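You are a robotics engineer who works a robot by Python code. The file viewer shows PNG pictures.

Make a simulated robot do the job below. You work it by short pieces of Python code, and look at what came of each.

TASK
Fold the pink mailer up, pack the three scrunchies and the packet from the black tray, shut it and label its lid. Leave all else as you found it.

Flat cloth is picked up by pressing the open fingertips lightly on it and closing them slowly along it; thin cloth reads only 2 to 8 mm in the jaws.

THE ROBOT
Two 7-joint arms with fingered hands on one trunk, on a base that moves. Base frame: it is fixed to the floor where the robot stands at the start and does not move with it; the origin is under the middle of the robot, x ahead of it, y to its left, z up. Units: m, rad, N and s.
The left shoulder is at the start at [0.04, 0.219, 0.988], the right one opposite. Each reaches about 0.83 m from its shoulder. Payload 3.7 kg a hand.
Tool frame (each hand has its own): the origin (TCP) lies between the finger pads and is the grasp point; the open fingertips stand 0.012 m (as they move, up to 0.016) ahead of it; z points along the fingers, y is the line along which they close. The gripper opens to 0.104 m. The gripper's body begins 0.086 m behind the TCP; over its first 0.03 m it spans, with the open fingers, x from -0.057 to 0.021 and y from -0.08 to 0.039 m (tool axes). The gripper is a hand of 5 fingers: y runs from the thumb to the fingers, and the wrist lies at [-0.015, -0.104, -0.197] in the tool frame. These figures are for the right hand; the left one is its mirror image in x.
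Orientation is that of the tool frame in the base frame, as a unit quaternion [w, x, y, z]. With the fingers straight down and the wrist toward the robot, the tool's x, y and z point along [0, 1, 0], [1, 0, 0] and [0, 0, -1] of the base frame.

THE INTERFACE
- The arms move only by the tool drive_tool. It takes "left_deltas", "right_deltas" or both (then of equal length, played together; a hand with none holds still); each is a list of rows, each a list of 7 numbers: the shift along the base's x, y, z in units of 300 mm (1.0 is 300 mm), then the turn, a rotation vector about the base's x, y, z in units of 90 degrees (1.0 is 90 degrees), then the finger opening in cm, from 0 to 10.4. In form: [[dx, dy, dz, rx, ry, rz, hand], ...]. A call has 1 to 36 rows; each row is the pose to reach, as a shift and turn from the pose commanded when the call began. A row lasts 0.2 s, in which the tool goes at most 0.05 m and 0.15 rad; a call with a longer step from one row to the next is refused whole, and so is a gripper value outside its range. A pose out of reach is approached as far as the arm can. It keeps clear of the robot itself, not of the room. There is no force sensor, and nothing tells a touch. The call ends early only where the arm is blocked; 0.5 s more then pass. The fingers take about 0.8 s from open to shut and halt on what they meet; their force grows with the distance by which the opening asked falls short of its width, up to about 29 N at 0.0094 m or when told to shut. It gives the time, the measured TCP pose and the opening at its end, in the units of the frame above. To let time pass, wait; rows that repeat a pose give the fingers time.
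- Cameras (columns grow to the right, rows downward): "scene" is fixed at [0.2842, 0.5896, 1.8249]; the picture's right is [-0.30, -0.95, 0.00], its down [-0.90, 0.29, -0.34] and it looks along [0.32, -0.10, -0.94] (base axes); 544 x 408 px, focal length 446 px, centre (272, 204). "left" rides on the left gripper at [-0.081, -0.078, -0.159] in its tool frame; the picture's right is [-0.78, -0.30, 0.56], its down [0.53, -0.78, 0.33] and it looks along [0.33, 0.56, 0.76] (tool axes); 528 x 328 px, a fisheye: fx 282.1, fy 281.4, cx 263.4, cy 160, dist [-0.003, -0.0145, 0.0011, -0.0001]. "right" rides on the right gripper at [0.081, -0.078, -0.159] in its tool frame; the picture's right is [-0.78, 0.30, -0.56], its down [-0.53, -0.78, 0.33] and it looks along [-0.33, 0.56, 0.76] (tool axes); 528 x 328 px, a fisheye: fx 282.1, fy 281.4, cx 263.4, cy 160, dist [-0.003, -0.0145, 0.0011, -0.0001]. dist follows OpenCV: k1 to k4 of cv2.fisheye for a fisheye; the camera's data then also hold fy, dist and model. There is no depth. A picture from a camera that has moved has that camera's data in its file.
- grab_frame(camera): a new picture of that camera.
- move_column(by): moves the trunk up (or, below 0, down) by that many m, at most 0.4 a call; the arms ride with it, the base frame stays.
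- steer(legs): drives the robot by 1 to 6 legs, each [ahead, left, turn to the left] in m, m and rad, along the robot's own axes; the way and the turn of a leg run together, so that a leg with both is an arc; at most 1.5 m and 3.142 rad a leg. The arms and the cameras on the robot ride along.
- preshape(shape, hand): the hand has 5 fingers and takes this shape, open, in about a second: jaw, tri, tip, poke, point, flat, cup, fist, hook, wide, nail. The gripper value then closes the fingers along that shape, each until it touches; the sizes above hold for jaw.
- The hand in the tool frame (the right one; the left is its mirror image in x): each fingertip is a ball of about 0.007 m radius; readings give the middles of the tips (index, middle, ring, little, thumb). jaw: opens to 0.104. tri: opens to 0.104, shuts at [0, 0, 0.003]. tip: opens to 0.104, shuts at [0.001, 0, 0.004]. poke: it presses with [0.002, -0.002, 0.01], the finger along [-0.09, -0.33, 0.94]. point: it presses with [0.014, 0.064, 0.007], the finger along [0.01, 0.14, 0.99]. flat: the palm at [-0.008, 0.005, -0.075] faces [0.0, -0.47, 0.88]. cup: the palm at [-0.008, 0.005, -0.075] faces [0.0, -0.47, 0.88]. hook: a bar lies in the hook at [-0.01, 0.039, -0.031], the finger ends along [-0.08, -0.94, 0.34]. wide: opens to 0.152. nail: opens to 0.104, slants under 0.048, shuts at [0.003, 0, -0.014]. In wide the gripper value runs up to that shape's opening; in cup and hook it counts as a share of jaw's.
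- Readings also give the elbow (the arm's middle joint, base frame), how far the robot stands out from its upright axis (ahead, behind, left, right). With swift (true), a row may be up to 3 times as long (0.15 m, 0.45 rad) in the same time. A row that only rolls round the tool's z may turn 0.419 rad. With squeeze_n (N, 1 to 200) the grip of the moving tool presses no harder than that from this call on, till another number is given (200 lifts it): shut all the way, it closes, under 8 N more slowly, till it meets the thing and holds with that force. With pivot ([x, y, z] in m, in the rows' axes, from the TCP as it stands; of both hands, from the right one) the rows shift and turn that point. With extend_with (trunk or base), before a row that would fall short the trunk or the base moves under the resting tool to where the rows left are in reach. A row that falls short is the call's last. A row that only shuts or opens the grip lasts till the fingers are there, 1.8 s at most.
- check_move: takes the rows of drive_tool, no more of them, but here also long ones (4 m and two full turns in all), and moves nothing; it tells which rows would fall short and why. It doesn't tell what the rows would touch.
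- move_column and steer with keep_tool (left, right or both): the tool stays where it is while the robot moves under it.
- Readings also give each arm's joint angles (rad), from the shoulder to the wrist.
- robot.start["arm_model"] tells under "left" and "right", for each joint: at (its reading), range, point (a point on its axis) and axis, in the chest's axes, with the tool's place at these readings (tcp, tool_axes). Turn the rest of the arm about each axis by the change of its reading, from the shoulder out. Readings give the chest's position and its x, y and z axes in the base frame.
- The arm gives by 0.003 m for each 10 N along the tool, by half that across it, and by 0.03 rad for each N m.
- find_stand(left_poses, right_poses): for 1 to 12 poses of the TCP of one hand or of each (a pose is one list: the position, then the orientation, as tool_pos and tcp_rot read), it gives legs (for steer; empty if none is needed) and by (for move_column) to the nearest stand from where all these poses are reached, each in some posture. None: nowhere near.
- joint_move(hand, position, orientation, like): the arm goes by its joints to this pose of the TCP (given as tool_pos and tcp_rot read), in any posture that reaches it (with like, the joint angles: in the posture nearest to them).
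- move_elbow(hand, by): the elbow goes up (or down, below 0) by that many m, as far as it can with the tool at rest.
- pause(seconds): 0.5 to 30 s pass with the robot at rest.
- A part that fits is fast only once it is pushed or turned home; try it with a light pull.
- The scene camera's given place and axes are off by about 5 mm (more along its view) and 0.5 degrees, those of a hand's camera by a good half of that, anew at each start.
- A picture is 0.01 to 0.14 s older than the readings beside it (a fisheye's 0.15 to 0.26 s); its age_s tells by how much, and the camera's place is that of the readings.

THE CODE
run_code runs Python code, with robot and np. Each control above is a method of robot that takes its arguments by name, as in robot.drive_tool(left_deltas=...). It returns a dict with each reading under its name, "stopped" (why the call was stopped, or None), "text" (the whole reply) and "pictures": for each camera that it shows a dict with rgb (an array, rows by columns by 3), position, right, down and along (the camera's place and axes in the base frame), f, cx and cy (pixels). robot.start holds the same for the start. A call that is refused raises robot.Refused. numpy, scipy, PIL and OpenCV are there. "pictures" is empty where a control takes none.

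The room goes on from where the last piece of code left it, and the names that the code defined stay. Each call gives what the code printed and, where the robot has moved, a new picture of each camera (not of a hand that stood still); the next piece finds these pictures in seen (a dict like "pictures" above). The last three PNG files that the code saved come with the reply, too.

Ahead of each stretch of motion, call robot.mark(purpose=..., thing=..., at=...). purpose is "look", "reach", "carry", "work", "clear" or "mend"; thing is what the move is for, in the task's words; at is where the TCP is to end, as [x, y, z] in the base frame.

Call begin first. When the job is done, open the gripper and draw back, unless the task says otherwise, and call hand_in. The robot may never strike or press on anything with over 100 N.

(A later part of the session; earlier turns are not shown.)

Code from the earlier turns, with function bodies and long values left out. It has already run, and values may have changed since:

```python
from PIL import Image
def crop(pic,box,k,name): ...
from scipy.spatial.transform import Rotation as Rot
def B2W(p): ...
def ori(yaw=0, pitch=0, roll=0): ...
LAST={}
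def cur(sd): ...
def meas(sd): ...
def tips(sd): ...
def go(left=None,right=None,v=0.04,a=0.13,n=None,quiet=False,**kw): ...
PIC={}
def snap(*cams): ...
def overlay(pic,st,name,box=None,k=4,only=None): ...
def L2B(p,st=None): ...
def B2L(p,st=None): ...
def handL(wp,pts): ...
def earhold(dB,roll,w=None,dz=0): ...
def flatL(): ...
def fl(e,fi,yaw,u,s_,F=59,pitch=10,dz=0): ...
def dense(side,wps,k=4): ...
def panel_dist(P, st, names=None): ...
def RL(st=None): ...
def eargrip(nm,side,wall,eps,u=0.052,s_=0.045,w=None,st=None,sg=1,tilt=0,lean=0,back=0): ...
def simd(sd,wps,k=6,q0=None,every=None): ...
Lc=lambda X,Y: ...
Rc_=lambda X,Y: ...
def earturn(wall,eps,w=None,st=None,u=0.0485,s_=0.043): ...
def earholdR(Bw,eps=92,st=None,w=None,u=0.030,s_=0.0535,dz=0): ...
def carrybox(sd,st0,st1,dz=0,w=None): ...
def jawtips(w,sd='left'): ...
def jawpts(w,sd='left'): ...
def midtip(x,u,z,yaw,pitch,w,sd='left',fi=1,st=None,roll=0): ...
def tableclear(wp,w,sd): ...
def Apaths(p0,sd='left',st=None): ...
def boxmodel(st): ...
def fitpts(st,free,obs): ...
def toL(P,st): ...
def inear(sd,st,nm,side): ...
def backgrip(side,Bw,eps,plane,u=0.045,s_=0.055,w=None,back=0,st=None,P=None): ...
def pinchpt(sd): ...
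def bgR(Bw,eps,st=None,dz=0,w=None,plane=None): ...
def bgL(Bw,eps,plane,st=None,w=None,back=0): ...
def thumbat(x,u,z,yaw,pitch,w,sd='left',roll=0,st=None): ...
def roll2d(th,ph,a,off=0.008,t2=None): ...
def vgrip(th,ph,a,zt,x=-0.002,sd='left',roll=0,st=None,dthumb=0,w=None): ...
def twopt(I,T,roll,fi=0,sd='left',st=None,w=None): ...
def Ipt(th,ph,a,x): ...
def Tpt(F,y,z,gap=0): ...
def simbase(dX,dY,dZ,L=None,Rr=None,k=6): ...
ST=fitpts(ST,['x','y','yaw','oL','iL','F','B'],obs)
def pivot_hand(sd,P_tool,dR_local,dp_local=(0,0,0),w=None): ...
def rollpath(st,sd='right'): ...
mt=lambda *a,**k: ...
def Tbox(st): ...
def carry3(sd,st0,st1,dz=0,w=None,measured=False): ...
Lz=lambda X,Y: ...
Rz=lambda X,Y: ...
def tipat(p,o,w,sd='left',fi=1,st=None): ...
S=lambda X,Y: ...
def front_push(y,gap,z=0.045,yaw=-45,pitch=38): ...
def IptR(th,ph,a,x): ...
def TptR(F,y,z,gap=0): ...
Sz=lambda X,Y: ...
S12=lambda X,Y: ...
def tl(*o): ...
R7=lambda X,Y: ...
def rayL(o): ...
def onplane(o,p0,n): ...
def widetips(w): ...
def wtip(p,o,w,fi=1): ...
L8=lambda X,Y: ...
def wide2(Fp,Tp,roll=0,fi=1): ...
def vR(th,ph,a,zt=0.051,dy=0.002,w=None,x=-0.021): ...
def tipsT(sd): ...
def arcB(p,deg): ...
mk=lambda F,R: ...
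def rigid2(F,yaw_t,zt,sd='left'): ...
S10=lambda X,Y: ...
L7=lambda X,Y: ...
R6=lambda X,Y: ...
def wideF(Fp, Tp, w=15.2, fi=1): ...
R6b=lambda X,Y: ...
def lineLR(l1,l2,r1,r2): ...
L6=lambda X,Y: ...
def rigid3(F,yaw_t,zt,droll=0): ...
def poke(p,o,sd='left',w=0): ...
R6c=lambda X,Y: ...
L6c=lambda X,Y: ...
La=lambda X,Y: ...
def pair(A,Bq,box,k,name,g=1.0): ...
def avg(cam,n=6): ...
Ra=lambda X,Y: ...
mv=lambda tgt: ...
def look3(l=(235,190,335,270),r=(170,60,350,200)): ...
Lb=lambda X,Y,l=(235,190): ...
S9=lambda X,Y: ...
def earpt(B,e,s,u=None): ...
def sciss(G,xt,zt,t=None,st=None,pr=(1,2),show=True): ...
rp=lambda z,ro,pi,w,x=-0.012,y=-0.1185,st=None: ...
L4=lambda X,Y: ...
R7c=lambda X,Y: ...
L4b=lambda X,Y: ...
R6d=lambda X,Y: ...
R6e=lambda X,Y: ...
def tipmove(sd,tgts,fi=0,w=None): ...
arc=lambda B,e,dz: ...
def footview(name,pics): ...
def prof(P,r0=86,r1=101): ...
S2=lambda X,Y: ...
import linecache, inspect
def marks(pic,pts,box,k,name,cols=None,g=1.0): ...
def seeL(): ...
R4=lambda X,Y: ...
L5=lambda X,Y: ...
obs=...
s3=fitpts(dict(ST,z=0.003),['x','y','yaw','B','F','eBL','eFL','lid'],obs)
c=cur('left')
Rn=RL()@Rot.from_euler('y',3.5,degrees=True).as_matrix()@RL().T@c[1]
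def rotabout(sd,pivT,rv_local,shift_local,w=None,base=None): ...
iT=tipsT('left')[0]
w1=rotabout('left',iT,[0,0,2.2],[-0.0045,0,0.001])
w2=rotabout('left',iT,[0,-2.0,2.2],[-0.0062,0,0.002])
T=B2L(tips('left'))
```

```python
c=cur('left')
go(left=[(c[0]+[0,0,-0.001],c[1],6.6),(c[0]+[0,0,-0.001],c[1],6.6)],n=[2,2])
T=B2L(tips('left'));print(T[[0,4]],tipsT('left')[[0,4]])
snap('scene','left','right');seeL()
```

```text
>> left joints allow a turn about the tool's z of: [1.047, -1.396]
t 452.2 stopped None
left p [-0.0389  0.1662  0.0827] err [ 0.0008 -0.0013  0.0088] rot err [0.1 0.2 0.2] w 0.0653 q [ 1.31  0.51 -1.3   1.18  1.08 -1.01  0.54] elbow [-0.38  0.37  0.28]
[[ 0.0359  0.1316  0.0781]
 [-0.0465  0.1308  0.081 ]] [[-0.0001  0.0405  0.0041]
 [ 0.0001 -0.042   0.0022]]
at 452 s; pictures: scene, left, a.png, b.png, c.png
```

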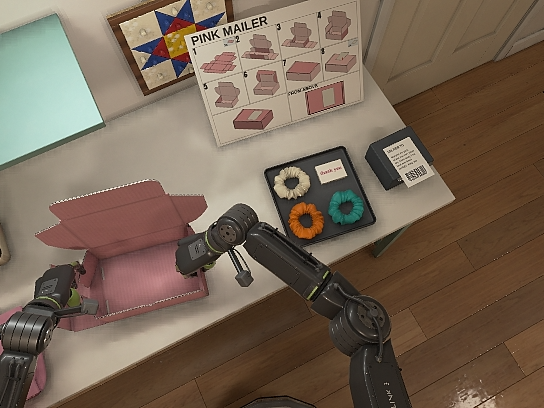

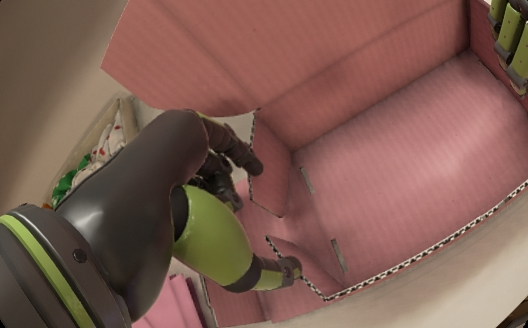

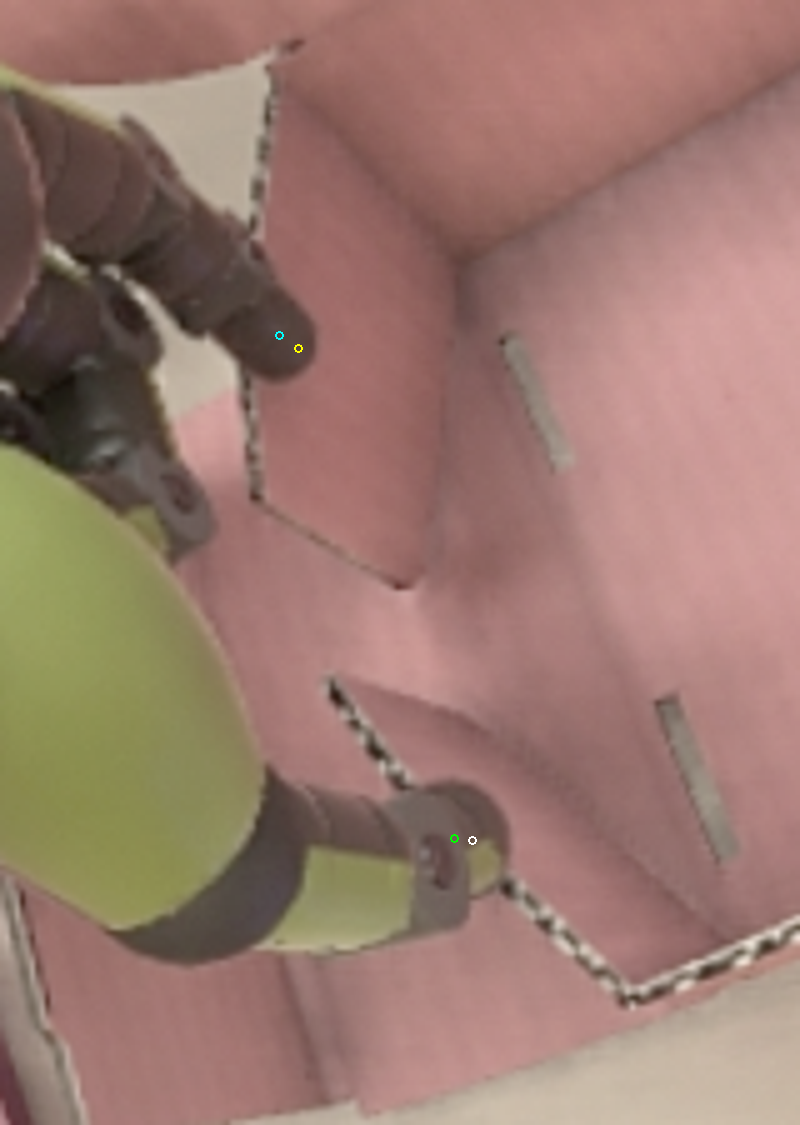

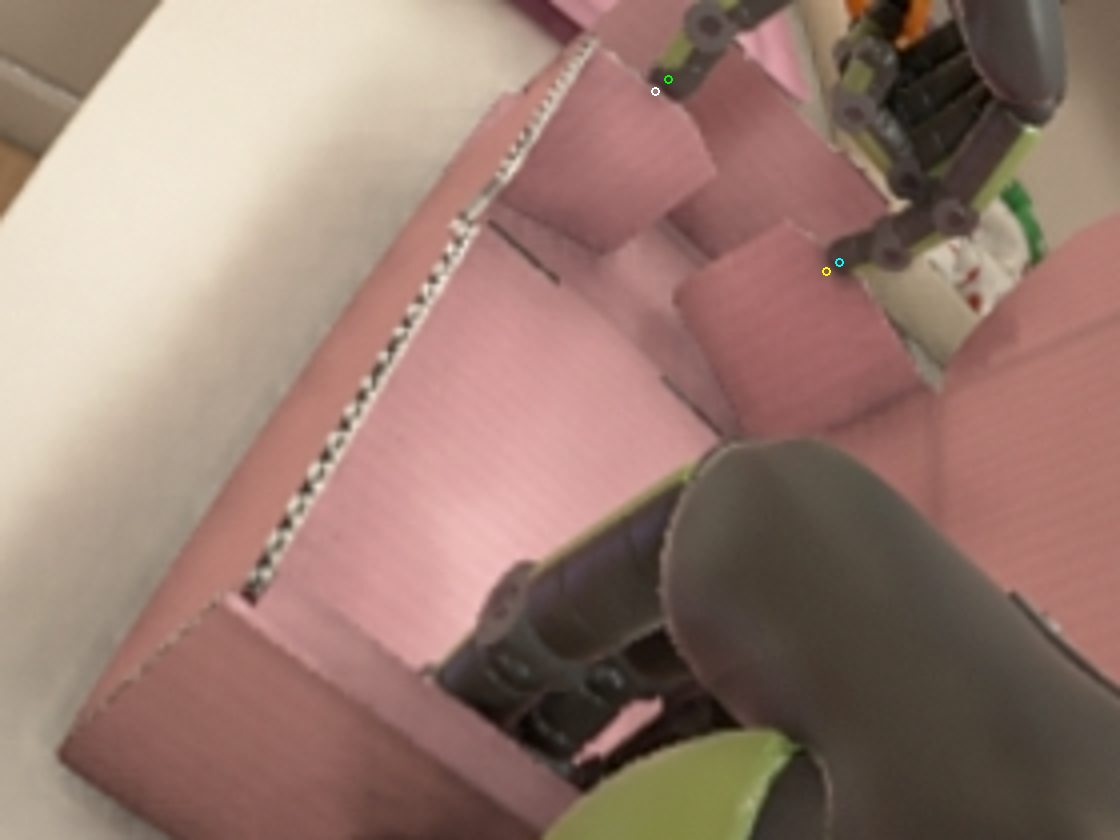

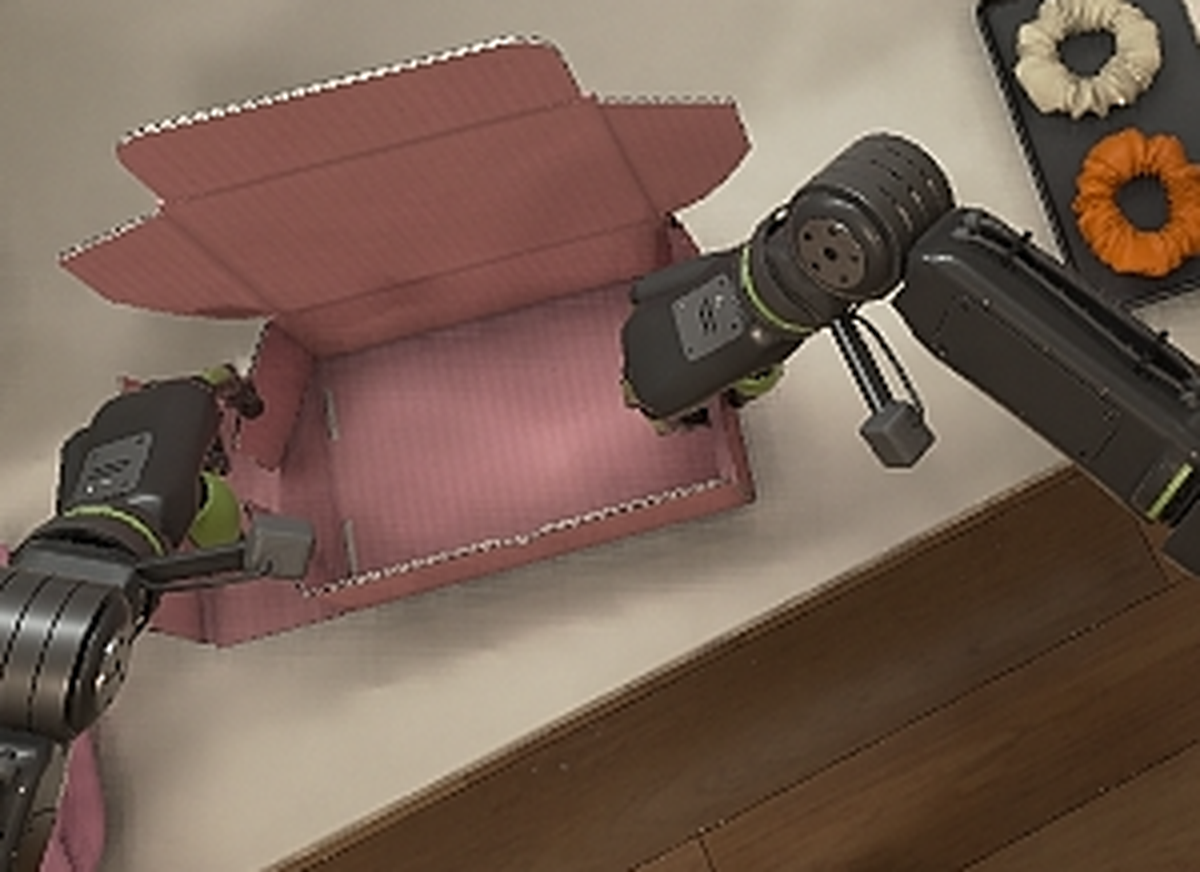

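```python
ks=[k for k in linecache.cache if k.startswith('code')]
ks.sort(key=lambda s:int(s[4:]))
print(ks[-1])
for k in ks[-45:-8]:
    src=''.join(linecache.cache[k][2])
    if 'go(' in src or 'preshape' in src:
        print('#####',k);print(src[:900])
```

```text
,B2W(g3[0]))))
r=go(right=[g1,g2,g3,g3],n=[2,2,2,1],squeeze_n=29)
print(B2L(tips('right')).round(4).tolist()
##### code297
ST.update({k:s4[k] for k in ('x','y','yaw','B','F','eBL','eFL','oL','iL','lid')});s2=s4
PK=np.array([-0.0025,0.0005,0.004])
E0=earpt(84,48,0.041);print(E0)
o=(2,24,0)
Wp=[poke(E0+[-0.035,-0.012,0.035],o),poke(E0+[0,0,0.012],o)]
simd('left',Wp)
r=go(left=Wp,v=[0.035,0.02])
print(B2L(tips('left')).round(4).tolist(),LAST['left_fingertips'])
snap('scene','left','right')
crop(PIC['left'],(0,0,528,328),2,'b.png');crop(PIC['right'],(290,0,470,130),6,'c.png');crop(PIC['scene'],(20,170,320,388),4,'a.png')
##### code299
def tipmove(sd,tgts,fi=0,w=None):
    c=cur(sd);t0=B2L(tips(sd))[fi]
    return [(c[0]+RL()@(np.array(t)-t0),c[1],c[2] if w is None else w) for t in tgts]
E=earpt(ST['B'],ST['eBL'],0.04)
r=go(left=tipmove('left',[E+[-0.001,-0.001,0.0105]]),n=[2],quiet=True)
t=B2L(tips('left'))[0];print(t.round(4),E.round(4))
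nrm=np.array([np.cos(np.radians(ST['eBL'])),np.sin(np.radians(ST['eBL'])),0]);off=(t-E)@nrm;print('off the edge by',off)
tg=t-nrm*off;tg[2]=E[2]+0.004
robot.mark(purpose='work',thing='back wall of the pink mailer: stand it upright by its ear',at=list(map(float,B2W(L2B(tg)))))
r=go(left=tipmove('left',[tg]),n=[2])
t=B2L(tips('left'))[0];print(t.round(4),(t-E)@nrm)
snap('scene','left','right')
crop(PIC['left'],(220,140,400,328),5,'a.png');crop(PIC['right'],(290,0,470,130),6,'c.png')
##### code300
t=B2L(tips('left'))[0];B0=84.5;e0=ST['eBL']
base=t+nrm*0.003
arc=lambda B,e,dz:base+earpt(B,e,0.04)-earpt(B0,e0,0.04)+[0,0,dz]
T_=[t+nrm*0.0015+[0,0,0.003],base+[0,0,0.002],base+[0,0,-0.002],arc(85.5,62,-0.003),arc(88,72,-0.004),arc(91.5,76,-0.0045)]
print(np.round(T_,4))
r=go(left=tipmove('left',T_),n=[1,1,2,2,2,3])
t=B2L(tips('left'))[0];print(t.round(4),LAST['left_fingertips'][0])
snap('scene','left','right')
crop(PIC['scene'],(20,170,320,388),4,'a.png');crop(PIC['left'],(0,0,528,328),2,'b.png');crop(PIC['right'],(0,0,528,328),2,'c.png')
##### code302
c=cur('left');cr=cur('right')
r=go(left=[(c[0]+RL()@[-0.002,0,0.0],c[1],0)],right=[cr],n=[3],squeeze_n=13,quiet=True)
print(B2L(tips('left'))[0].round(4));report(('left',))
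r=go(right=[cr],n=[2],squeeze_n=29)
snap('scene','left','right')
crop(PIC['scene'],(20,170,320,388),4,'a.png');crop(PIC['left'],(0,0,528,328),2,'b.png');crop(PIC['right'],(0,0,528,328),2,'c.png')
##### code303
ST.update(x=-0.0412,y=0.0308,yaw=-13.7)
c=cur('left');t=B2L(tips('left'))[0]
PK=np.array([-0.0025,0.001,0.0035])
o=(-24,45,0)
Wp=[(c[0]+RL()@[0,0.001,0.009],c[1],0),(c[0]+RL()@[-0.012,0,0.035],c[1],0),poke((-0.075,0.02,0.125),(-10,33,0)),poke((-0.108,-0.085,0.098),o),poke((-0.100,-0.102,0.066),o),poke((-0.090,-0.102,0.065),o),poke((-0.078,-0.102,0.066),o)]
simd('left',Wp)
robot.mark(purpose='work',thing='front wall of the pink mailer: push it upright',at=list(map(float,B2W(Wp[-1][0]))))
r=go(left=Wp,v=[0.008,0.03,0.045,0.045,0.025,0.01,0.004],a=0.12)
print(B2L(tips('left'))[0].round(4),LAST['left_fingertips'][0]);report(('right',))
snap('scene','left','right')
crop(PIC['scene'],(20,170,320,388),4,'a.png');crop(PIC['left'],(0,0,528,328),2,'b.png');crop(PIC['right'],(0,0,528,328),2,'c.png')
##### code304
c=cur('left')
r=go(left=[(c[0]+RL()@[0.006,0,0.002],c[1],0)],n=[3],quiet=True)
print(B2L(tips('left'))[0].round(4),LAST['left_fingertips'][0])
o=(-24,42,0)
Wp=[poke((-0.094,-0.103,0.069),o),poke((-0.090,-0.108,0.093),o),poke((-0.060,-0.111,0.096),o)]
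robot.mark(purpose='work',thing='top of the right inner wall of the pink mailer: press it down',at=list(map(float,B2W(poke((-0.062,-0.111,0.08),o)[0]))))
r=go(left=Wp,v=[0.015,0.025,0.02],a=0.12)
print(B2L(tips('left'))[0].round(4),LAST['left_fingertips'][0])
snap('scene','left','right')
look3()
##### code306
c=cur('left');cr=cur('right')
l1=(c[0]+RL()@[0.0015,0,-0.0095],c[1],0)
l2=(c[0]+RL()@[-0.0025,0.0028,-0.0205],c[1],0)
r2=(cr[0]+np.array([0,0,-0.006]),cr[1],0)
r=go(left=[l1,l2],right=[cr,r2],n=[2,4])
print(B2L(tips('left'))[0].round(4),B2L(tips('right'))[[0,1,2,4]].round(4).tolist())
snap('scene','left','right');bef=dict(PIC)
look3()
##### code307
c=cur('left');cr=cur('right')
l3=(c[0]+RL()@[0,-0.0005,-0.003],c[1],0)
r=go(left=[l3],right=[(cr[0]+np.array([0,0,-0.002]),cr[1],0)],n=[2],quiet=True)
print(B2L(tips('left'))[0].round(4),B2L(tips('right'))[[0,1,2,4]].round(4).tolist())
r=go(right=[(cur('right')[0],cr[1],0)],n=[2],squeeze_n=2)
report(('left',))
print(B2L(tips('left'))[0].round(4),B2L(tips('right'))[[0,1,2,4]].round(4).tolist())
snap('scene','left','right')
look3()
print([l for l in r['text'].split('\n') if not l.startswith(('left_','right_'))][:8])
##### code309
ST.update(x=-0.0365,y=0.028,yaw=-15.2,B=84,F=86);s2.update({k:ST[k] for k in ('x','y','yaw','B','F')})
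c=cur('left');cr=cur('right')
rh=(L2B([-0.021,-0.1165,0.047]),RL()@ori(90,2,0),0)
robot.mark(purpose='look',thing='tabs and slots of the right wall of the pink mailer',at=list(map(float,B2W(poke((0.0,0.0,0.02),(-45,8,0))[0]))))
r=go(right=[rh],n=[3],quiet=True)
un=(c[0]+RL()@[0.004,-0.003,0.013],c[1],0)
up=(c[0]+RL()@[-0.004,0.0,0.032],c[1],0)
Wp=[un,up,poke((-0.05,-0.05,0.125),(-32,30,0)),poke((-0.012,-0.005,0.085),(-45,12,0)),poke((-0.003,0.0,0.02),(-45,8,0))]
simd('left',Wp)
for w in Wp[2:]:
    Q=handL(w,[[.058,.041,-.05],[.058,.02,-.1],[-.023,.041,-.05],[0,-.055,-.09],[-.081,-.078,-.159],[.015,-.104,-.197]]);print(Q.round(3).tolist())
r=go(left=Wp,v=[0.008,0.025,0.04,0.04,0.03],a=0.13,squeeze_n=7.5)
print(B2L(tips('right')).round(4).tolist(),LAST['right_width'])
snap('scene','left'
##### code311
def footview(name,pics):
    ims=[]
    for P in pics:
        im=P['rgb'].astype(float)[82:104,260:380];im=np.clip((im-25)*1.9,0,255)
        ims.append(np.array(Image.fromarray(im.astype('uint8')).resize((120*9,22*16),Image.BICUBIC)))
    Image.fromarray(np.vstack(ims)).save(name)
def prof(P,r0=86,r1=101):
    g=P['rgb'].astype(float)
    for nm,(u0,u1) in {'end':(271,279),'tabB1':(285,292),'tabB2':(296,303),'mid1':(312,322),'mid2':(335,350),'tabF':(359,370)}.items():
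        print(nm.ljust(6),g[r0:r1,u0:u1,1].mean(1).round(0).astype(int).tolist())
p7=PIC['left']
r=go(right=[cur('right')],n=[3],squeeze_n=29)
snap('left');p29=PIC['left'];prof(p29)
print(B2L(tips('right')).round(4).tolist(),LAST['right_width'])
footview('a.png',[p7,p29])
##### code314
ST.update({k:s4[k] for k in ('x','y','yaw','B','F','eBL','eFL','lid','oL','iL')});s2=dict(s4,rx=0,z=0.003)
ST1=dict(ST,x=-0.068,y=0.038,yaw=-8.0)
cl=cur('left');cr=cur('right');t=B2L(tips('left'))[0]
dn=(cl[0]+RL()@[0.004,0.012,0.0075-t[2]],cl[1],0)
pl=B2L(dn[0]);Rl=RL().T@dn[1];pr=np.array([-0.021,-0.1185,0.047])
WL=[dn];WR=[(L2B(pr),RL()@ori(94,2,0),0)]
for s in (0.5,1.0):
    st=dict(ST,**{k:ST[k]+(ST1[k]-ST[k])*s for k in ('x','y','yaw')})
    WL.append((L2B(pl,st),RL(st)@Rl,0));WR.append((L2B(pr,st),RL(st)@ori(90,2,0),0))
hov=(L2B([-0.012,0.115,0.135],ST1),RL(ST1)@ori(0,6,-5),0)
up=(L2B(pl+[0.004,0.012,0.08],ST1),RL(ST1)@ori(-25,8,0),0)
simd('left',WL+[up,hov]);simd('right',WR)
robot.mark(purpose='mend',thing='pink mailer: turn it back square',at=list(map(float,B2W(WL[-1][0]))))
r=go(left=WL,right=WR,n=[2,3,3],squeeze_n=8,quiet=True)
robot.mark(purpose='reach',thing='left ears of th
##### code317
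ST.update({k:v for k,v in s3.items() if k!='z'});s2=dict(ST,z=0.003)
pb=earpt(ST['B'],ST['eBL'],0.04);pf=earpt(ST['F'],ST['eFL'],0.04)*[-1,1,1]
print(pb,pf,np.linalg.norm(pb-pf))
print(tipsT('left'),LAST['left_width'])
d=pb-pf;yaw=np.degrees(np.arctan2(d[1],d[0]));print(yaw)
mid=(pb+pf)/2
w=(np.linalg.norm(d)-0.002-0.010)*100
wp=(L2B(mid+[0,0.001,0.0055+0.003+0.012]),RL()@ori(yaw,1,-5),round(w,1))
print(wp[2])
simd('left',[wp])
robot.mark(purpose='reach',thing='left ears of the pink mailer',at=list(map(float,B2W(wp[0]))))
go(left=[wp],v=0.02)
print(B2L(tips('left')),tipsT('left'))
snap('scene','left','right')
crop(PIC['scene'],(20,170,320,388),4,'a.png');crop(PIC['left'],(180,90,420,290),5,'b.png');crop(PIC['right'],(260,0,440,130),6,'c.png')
at 452 s; pictures: none, as the robot has not moved
```

```python
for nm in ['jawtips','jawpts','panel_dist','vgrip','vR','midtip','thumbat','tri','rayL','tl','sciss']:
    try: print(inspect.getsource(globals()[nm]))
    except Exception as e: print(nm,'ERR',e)
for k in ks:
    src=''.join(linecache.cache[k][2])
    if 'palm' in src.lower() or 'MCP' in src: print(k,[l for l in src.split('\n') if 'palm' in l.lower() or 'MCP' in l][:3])
crop(PIC['right'],(140,60,528,328),3,'a.png')
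im=PIC['right']['rgb'].astype(float)[90:300,220:420];im=255*(im/255)**0.5
Image.fromarray(im.astype('uint8')).resize((1000,1050),Image.BICUBIC).save('b.png')
print(tipsT('right'))
```

```text
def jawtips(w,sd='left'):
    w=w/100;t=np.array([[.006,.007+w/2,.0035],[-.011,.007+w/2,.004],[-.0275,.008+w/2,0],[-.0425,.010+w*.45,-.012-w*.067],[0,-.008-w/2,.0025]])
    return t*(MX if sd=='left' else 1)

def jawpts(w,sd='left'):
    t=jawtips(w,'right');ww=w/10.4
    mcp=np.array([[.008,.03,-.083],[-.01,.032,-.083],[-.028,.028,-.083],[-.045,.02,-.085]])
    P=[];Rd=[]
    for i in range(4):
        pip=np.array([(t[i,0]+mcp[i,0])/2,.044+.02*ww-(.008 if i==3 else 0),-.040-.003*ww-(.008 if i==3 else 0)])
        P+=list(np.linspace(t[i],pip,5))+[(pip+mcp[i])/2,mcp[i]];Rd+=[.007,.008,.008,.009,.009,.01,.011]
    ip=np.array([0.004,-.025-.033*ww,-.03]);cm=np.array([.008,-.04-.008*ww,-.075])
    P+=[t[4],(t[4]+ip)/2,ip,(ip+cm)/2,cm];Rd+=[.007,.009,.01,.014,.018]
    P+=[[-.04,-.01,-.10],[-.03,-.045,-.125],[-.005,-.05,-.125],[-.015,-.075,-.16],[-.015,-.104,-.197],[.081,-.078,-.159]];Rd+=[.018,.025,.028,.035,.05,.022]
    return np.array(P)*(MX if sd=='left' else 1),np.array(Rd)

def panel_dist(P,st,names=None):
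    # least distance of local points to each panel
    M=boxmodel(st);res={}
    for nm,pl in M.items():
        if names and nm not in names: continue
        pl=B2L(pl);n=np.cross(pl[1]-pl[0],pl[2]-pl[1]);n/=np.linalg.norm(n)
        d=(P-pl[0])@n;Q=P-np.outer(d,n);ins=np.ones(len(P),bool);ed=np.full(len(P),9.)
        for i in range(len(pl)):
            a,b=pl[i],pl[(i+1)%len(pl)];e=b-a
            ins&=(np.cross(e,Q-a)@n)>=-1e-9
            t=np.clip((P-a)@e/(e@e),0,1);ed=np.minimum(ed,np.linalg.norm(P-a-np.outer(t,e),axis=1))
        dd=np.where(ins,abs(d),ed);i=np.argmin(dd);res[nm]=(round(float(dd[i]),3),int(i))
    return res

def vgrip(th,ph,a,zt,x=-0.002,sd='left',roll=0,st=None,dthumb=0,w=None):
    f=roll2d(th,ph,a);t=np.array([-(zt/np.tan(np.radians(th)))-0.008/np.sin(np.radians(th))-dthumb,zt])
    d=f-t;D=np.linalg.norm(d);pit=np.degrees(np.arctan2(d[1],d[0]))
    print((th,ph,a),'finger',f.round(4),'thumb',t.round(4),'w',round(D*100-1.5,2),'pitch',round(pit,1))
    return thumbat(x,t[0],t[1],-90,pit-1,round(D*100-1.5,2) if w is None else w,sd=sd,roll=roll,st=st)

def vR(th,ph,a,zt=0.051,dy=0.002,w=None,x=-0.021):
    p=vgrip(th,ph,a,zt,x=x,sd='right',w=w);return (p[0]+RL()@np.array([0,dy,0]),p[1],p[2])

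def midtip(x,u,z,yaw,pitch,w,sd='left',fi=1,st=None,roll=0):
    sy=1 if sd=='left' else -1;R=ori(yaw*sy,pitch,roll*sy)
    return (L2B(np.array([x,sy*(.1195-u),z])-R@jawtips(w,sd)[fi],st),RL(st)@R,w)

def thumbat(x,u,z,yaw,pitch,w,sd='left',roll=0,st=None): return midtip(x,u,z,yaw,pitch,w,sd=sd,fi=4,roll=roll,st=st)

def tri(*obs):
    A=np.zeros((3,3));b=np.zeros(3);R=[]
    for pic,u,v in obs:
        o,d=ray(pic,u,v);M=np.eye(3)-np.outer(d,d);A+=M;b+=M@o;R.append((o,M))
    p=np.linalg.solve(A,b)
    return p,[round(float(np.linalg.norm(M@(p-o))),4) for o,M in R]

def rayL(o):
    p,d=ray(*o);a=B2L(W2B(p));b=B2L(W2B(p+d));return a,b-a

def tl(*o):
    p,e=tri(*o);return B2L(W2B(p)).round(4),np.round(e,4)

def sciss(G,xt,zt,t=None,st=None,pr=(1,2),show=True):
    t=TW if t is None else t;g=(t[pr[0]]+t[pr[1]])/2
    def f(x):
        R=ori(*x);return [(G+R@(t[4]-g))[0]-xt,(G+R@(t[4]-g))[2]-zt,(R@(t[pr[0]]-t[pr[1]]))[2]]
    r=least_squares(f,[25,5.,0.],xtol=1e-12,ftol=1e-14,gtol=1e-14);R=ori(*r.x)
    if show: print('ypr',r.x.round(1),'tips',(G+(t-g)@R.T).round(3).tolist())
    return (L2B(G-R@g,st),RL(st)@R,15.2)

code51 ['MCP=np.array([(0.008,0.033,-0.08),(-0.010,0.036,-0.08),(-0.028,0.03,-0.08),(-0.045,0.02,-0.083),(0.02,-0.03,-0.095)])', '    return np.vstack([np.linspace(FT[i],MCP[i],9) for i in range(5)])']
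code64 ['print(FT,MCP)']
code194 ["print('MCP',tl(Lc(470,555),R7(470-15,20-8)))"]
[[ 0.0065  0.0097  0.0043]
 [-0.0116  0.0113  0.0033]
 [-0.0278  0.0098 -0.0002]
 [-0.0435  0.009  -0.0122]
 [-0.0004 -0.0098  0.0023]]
at 452 s; pictures: a.png, b.png
```

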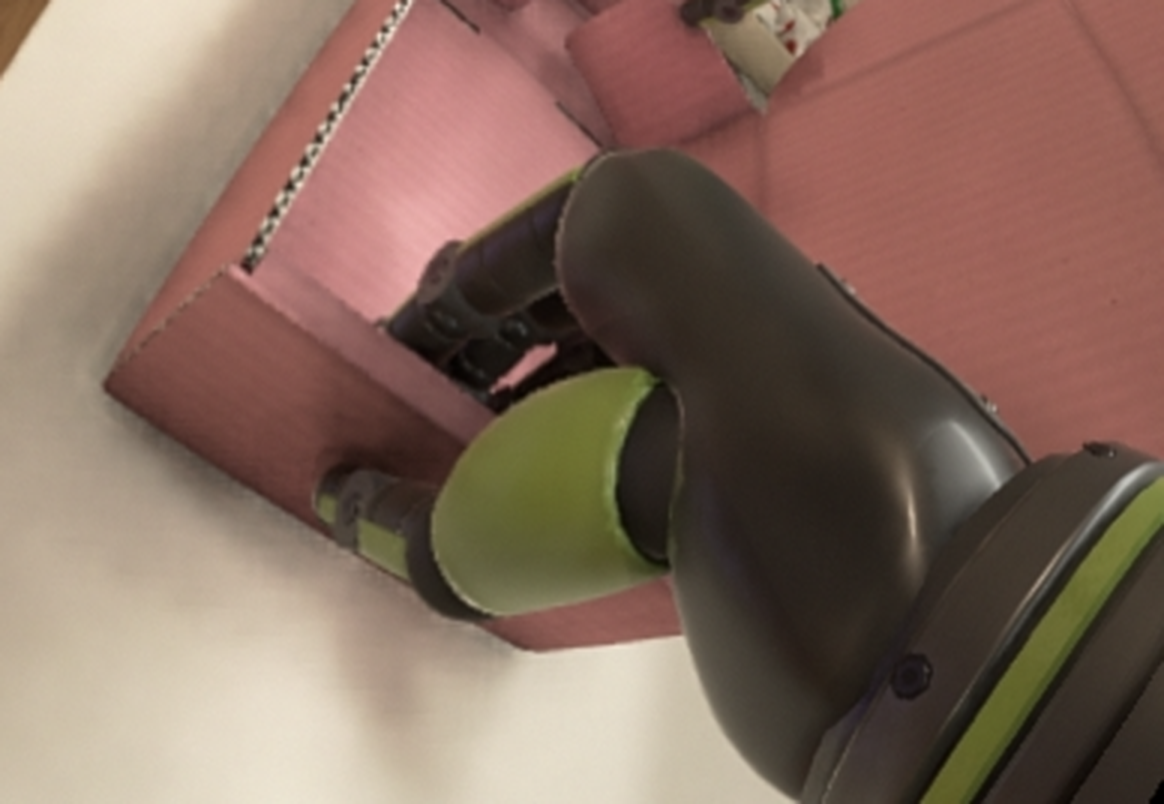

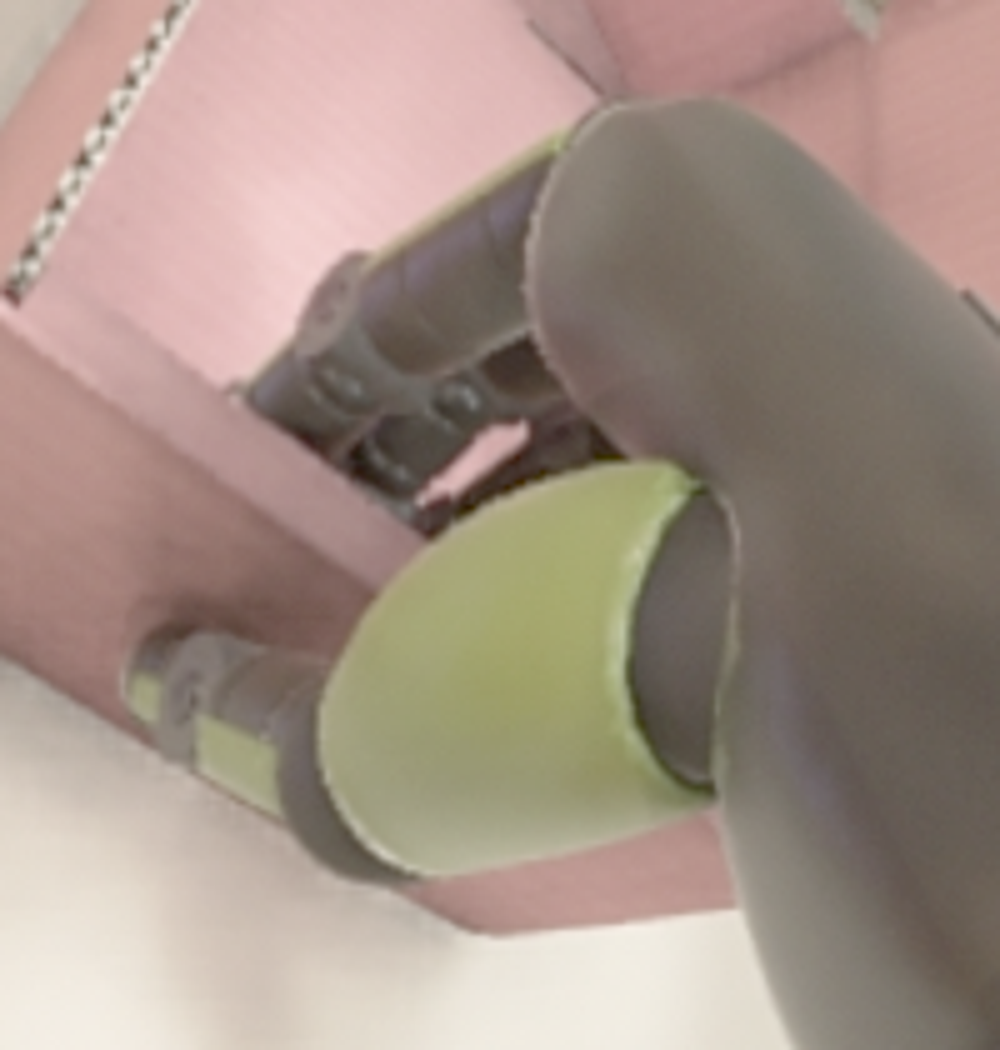

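```python
ST.update(B=83.6,F=90.5,eBL=65,eFL=62,lid=0,oL=9,iL=87);s2=dict(ST,z=0.003)
c=cur('left');pl=B2L(meas('left')[0]);print(pl)
W=[(L2B(pl+[0.001,0,0.016]),c[1],7.0),
   (L2B([-0.002,0.130,0.122]),RL()@ori(-45,-3,3),5.0),
   (L2B([0.018,0.131,0.108]),RL()@ori(-92,-6,11),3.4),
   (L2B([0.030,0.132,0.088]),RL()@ori(-98,-6,13),3.2),
   (L2B([0.031,0.132,0.063]),RL()@ori(-98,-6,13),3.2)]
simd('left',W)
def tippts(w):
    h=w/200
    P=[[0,.006+h,.004],[0,.02+h*.8,-.02],[.0,.03+h*.65,-.04],[-.008,.03,-.083],[0,-.007-h,.003],[-.004,-.025-h*.63,-.03],[-.008,-.04-h*.15,-.075],
       [.009,-.004,-.049],[.025,-.007,-.058],[.037,-.008,-.062],[.01,.02,-.04],[.027,.018,-.045],[.042,.015,-.052],[.045,.02,-.085],[.04,-.01,-.10],[.03,-.045,-.125],[.015,-.104,-.197],[-.081,-.078,-.159]]
    return np.array(P)
for w in W[1:]:
    Q=handL(w,tippts(w[2]));print(panel_dist(Q,s2,['B','lid','dL','iL','eBL','eFL','tuck']))
```

```text
[-0.0045  0.1315  0.0827]
left [-0.038  0.166  0.099] [ 1.33  0.52 -1.29  1.2   1.09 -1.03  0.54] e 0.0 elb [-0.38  0.38  0.28] wr [-0.13  0.22  0.29]
left [-0.037  0.164  0.122] [ 1.38  0.4  -1.17  0.85  1.52 -1.17 -0.65] e 0.0 elb [-0.36  0.34  0.3 ] wr [-0.09  0.25  0.32]
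left [-0.017  0.161  0.108] [ 1.49  0.08 -1.09  0.13  1.65 -1.43 -1.85] e 0.0165 elb [-0.34  0.24  0.33] wr [-0.05  0.25  0.31]
left [-0.005  0.16   0.088] [ 1.46  0.08 -1.08  0.13  1.66 -1.4  -1.99] e 0.027 elb [-0.34  0.24  0.32] wr [-0.05  0.25  0.29]
left [-0.004  0.16   0.063] [ 1.42  0.08 -1.07  0.13  1.66 -1.35 -2.01] e 0.0294 elb [-0.34  0.24  0.31] wr [-0.05  0.25  0.27]
{'eFL': (0.05, 4), 'B': (0.075, 0), 'eBL': (0.052, 0), 'lid': (0.063, 2), 'dL': (0.055, 13), 'tuck': (0.071, 13), 'iL': (0.047, 4)}
{'eFL': (0.057, 4), 'B': (0.07, 0), 'eBL': (0.038, 4), 'lid': (0.045, 12), 'dL': (0.045, 12), 'tuck': (0.063, 13), 'iL': (0.038, 4)}
{'eFL': (0.053, 4), 'B': (0.056, 0), 'eBL': (0.019, 4), 'lid': (0.036, 12), 'dL': (0.036, 12), 'tuck': (0.069, 14), 'iL': (0.036, 4)}
{'eFL': (0.047, 4), 'B': (0.051, 12), 'eBL': (0.014, 4), 'lid': (0.032, 12), 'dL': (0.032, 12), 'tuck': (0.083, 14), 'iL': (0.026, 5)}
at 452 s; pictures: none, as the robot has not moved
```

```python
W=[(L2B(pl+[0.001,0,0.016]),c[1],7.0),
   (L2B([0.004,0.134,0.115]),RL()@ori(32,0,-9),5.0),
   (L2B([0.022,0.138,0.100]),RL()@ori(62,0,-17),3.4),
   (L2B([0.032,0.139,0.085]),RL()@ori(66,0,-18),3.2),
   (L2B([0.035,0.138,0.063]),RL()@ori(66,0,-18),3.2)]
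simd('left',W)
for w in W[1:]:
    Q=handL(w,tippts(w[2]));print(panel_dist(Q,s2,['B','lid','dL','iL','eBL','eFL','tuck']),Q[[0,4,-1,-2]].round(3).tolist())
    print(panel_dist(Q,dict(s2,B=91),['lid','dL','tuck']))
print(B2L(boxmodel(s2)['eBL']))
```

```text
left [-0.038  0.166  0.099] [ 1.33  0.52 -1.29  1.2   1.09 -1.03  0.54] e 0.0 elb [-0.38  0.38  0.28] wr [-0.13  0.22  0.29]
left [-0.03   0.167  0.115] [ 1.35  0.46 -1.3   1.25  0.79 -1.26  1.23] e 0.0 elb [-0.37  0.36  0.29] wr [-0.14  0.17  0.31]
left [-0.012  0.167  0.1  ] [ 1.31  0.33 -1.29  1.13  0.59 -1.43  1.77] e 0.0 elb [-0.36  0.32  0.27] wr [-0.13  0.13  0.28]
left [-0.002  0.166  0.085] [ 1.3   0.28 -1.29  1.03  0.56 -1.41  1.82] e 0.0 elb [-0.36  0.3   0.27] wr [-0.12  0.13  0.27]
left [0.001 0.165 0.063] [ 1.27  0.25 -1.31  0.98  0.54 -1.36  1.84] e 0.0 elb [-0.36  0.3   0.26] wr [-0.12  0.12  0.25]
{'eFL': (0.046, 4), 'B': (0.071, 0), 'eBL': (0.037, 0), 'lid': (0.071, 0), 'dL': (0.053, 2), 'tuck': (0.095, 3), 'iL': (0.045, 0)} [[0.031, 0.15, 0.111], [-0.023, 0.117, 0.112], [-0.033, 0.046, 0.285], [-0.108, 0.118, 0.307]]
{'lid': (0.061, 0), 'dL': (0.034, 2), 'tuck': (0.074, 3)}
{'eFL': (0.054, 4), 'B': (0.068, 0), 'eBL': (0.027, 0), 'lid': (0.072, 0), 'dL': (0.055, 0), 'tuck': (0.094, 17), 'iL': (0.033, 0)} [[0.034, 0.158, 0.096], [0.012, 0.116, 0.097], [0.013, 0.055, 0.276], [-0.09, 0.08, 0.284]]
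{'lid': (0.064, 4), 'dL': (0.043, 0), 'tuck': (0.059, 17)}
{'eFL': (0.054, 4), 'B': (0.06, 0), 'eBL': (0.021, 0), 'lid': (0.062, 4), 'dL': (0.051, 0), 'tuck': (0.079, 17), 'iL': (0.022, 1)} [[0.042, 0.159, 0.081], [0.023, 0.118, 0.082], [0.026, 0.056, 0.261], [-0.079, 0.075, 0.268]]
{'lid': (0.053, 4), 'dL': (0.039, 1), 'tuck': (0.046, 17)}
{'eFL': (0.043, 9), 'B': (0.055, 0), 'eBL': (0.021, 0), 'lid': (0.062, 4), 'dL': (0.054, 1), 'tuck': (0.074, 17), 'iL': (0.014, 2)} [[0.045, 0.158, 0.059], [0.026, 0.117, 0.06], [0.029, 0.055, 0.239], [-0.076, 0.074, 0.246]]
{'lid': (0.045, 17), 'dL': (0.043, 3), 'tuck': (0.044, 17)}
[[0.0769 0.117  0.008 ]
 [0.0148 0.1462 0.0149]
 [0.0124 0.1474 0.0182]
 [0.018  0.1474 0.0679]
 [0.042  0.1369 0.0783]
 [0.0846 0.117  0.0765]]
at 452 s; pictures: none, as the robot has not moved
```

```python
W=[(L2B(pl+[0.001,-0.001,0.014]),c[1],7.0),
   (L2B([0.004,0.134,0.112]),RL()@ori(32,0,-9),5.0),
   (L2B([0.024,0.139,0.100]),RL()@ori(61,0,-16),3.2),
   (L2B([0.033,0.139,0.085]),RL()@ori(66,0,-17),2.8),
   (L2B([0.036,0.138,0.063]),RL()@ori(66,0,-17),2.8)]
robot.mark(purpose='mend',thing='back left ear of the pink mailer: pinch it after the fingertip slid off',at=list(map(float,B2W(W[-1][0]))))
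go(left=W,v=[0.012,0.03,0.03,0.02,0.02],a=0.14)
T=B2L(tips('left'));print(T[[0,4]],tipsT('left')[[0,4]])
snap('scene','left','right')
crop(PIC['left'],(0,0,528,328),2,'a.png');crop(PIC['right'],(160,0,440,210),4,'b.png');crop(PIC['scene'],(20,170,320,388),4,'c.png')
```

```text
>> left joints allow a turn about the tool's z of: [1.222, -0.524]
t 455.2 stopped None
left p [0.0017 0.1628 0.0612] err [-0.0004 -0.0018 -0.0018] rot err [0.2 0.3 0. ] w 0.0306 q [ 1.29  0.24 -1.35  0.96  0.57 -1.36  1.83] elbow [-0.36  0.29  0.26]
[[0.0471 0.1547 0.0581]
 [0.0274 0.1152 0.0582]] [[-0.0017  0.0215  0.0037]
 [ 0.0002 -0.0226  0.0031]]
at 455 s; pictures: scene, left, a.png, b.png, c.png
```

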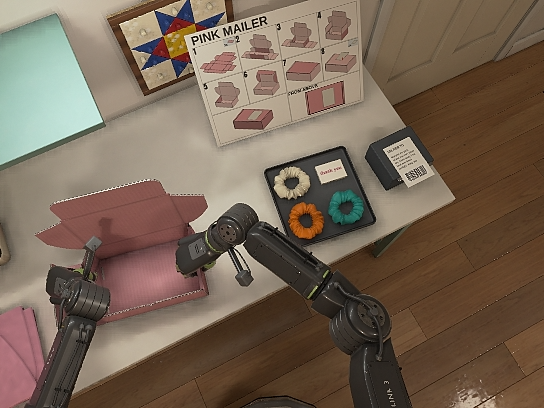

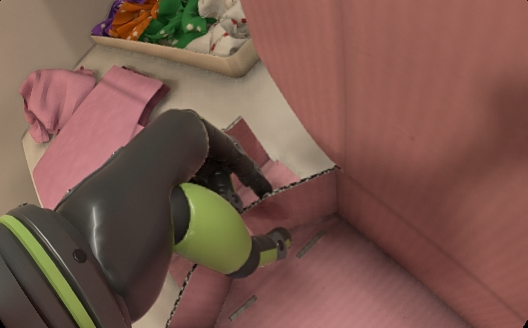

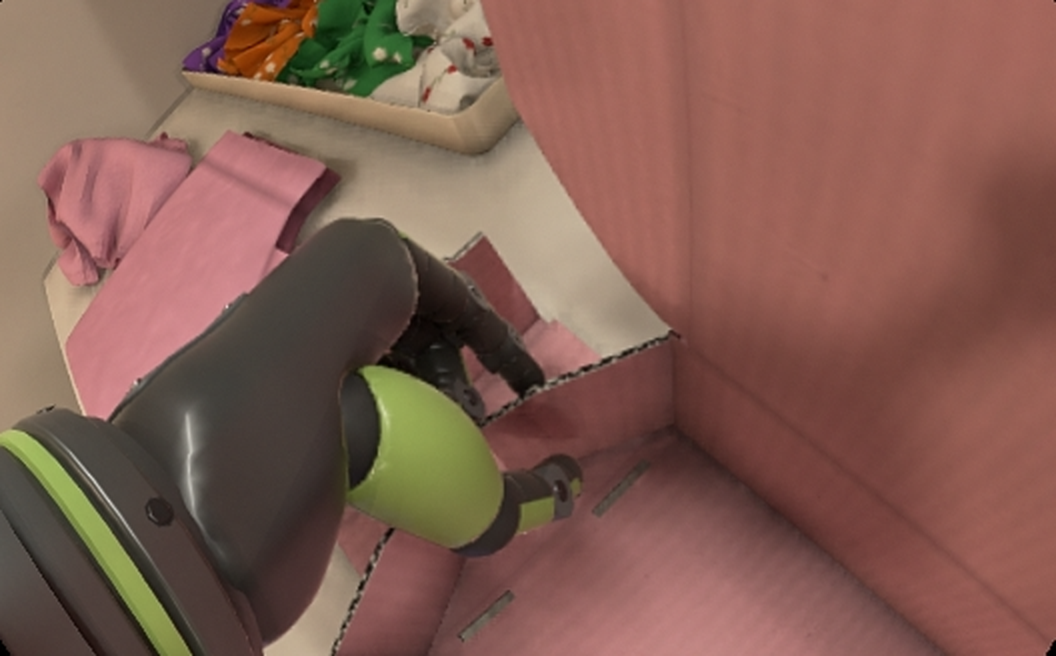

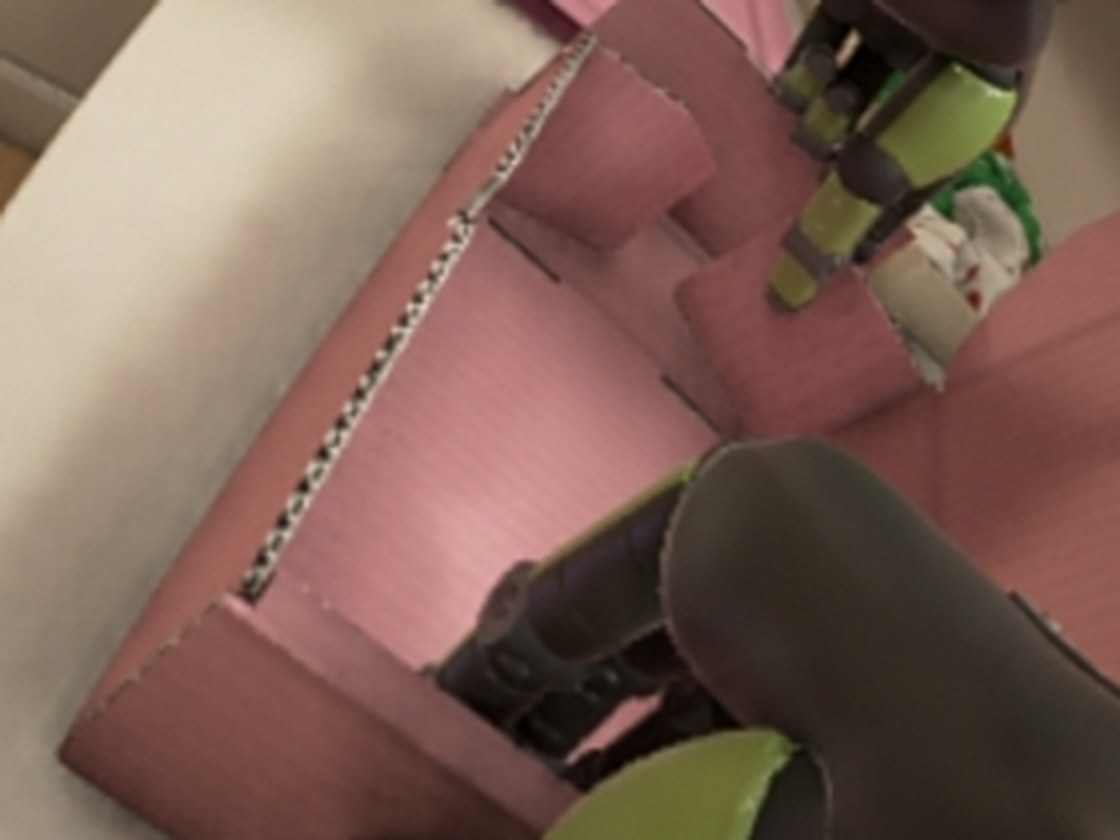

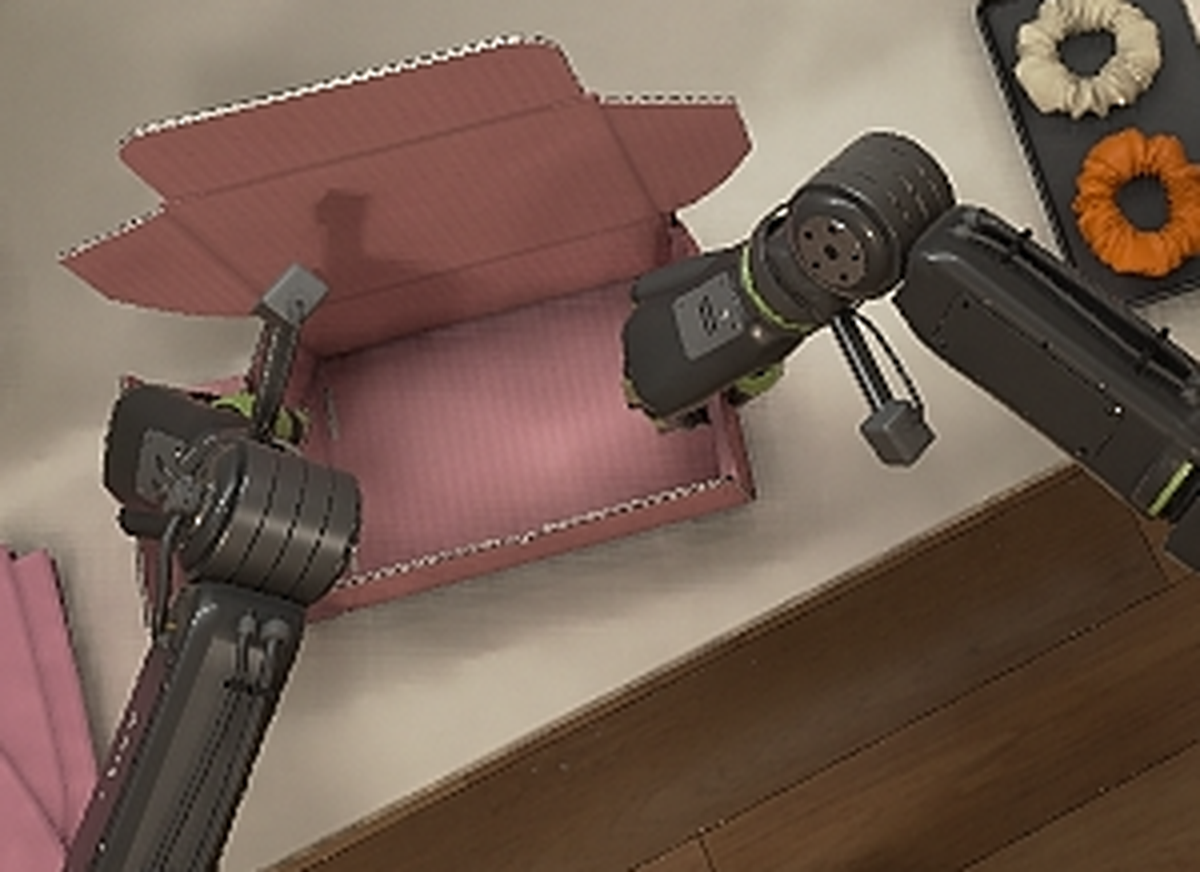

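```python
c=cur('left')
g=(c[0]+RL()@[0,0.002,0],c[1],0)
robot.mark(purpose='work',thing='back wall of the pink mailer: stand it upright by its ear',at=list(map(float,B2W(g[0]+RL()@[-0.008,-0.002,-0.011]))))
go(left=[g,g],n=[2,1],squeeze_n=13,quiet=True)
print(B2L(tips('left'))[[0,4]],LAST['left_width'])
go(left=[(g[0]+RL()@[-0.008,-0.002,-0.011],c[1],0)],n=[4])
T=B2L(tips('left'));print(T[[0,4]],tipsT('left')[[0,4]])
snap('scene','left','right')
def see3():
    crop(PIC['left'],(0,0,528,328),2,'a.png');crop(PIC['right'],(160,0,440,210),4,'b.png');crop(PIC['scene'],(20,170,320,388),4,'c.png')
see3()
```

```text
>> left joints allow a turn about the tool's z of: [1.222, -0.524]
[[0.0422 0.1502 0.0587]
 [0.0327 0.1279 0.0603]] 0.0123
>> left joints allow a turn about the tool's z of: [1.222, -0.524]
t 457.7 stopped None
left p [-0.007   0.1671  0.0542] err [-0.0012  0.0009  0.0022] rot err [ 0.1 -0.  -0. ] w 0.0021 q [ 1.27  0.27 -1.34  1.02  0.56 -1.38  1.86] elbow [-0.36  0.3   0.26]
[[0.0316 0.1416 0.0524]
 [0.0238 0.131  0.0521]] [[-0.0027  0.0047  0.0027]
 [ 0.0001 -0.0082  0.0021]]
at 458 s; pictures: scene, left, a.png, b.png, c.png
```

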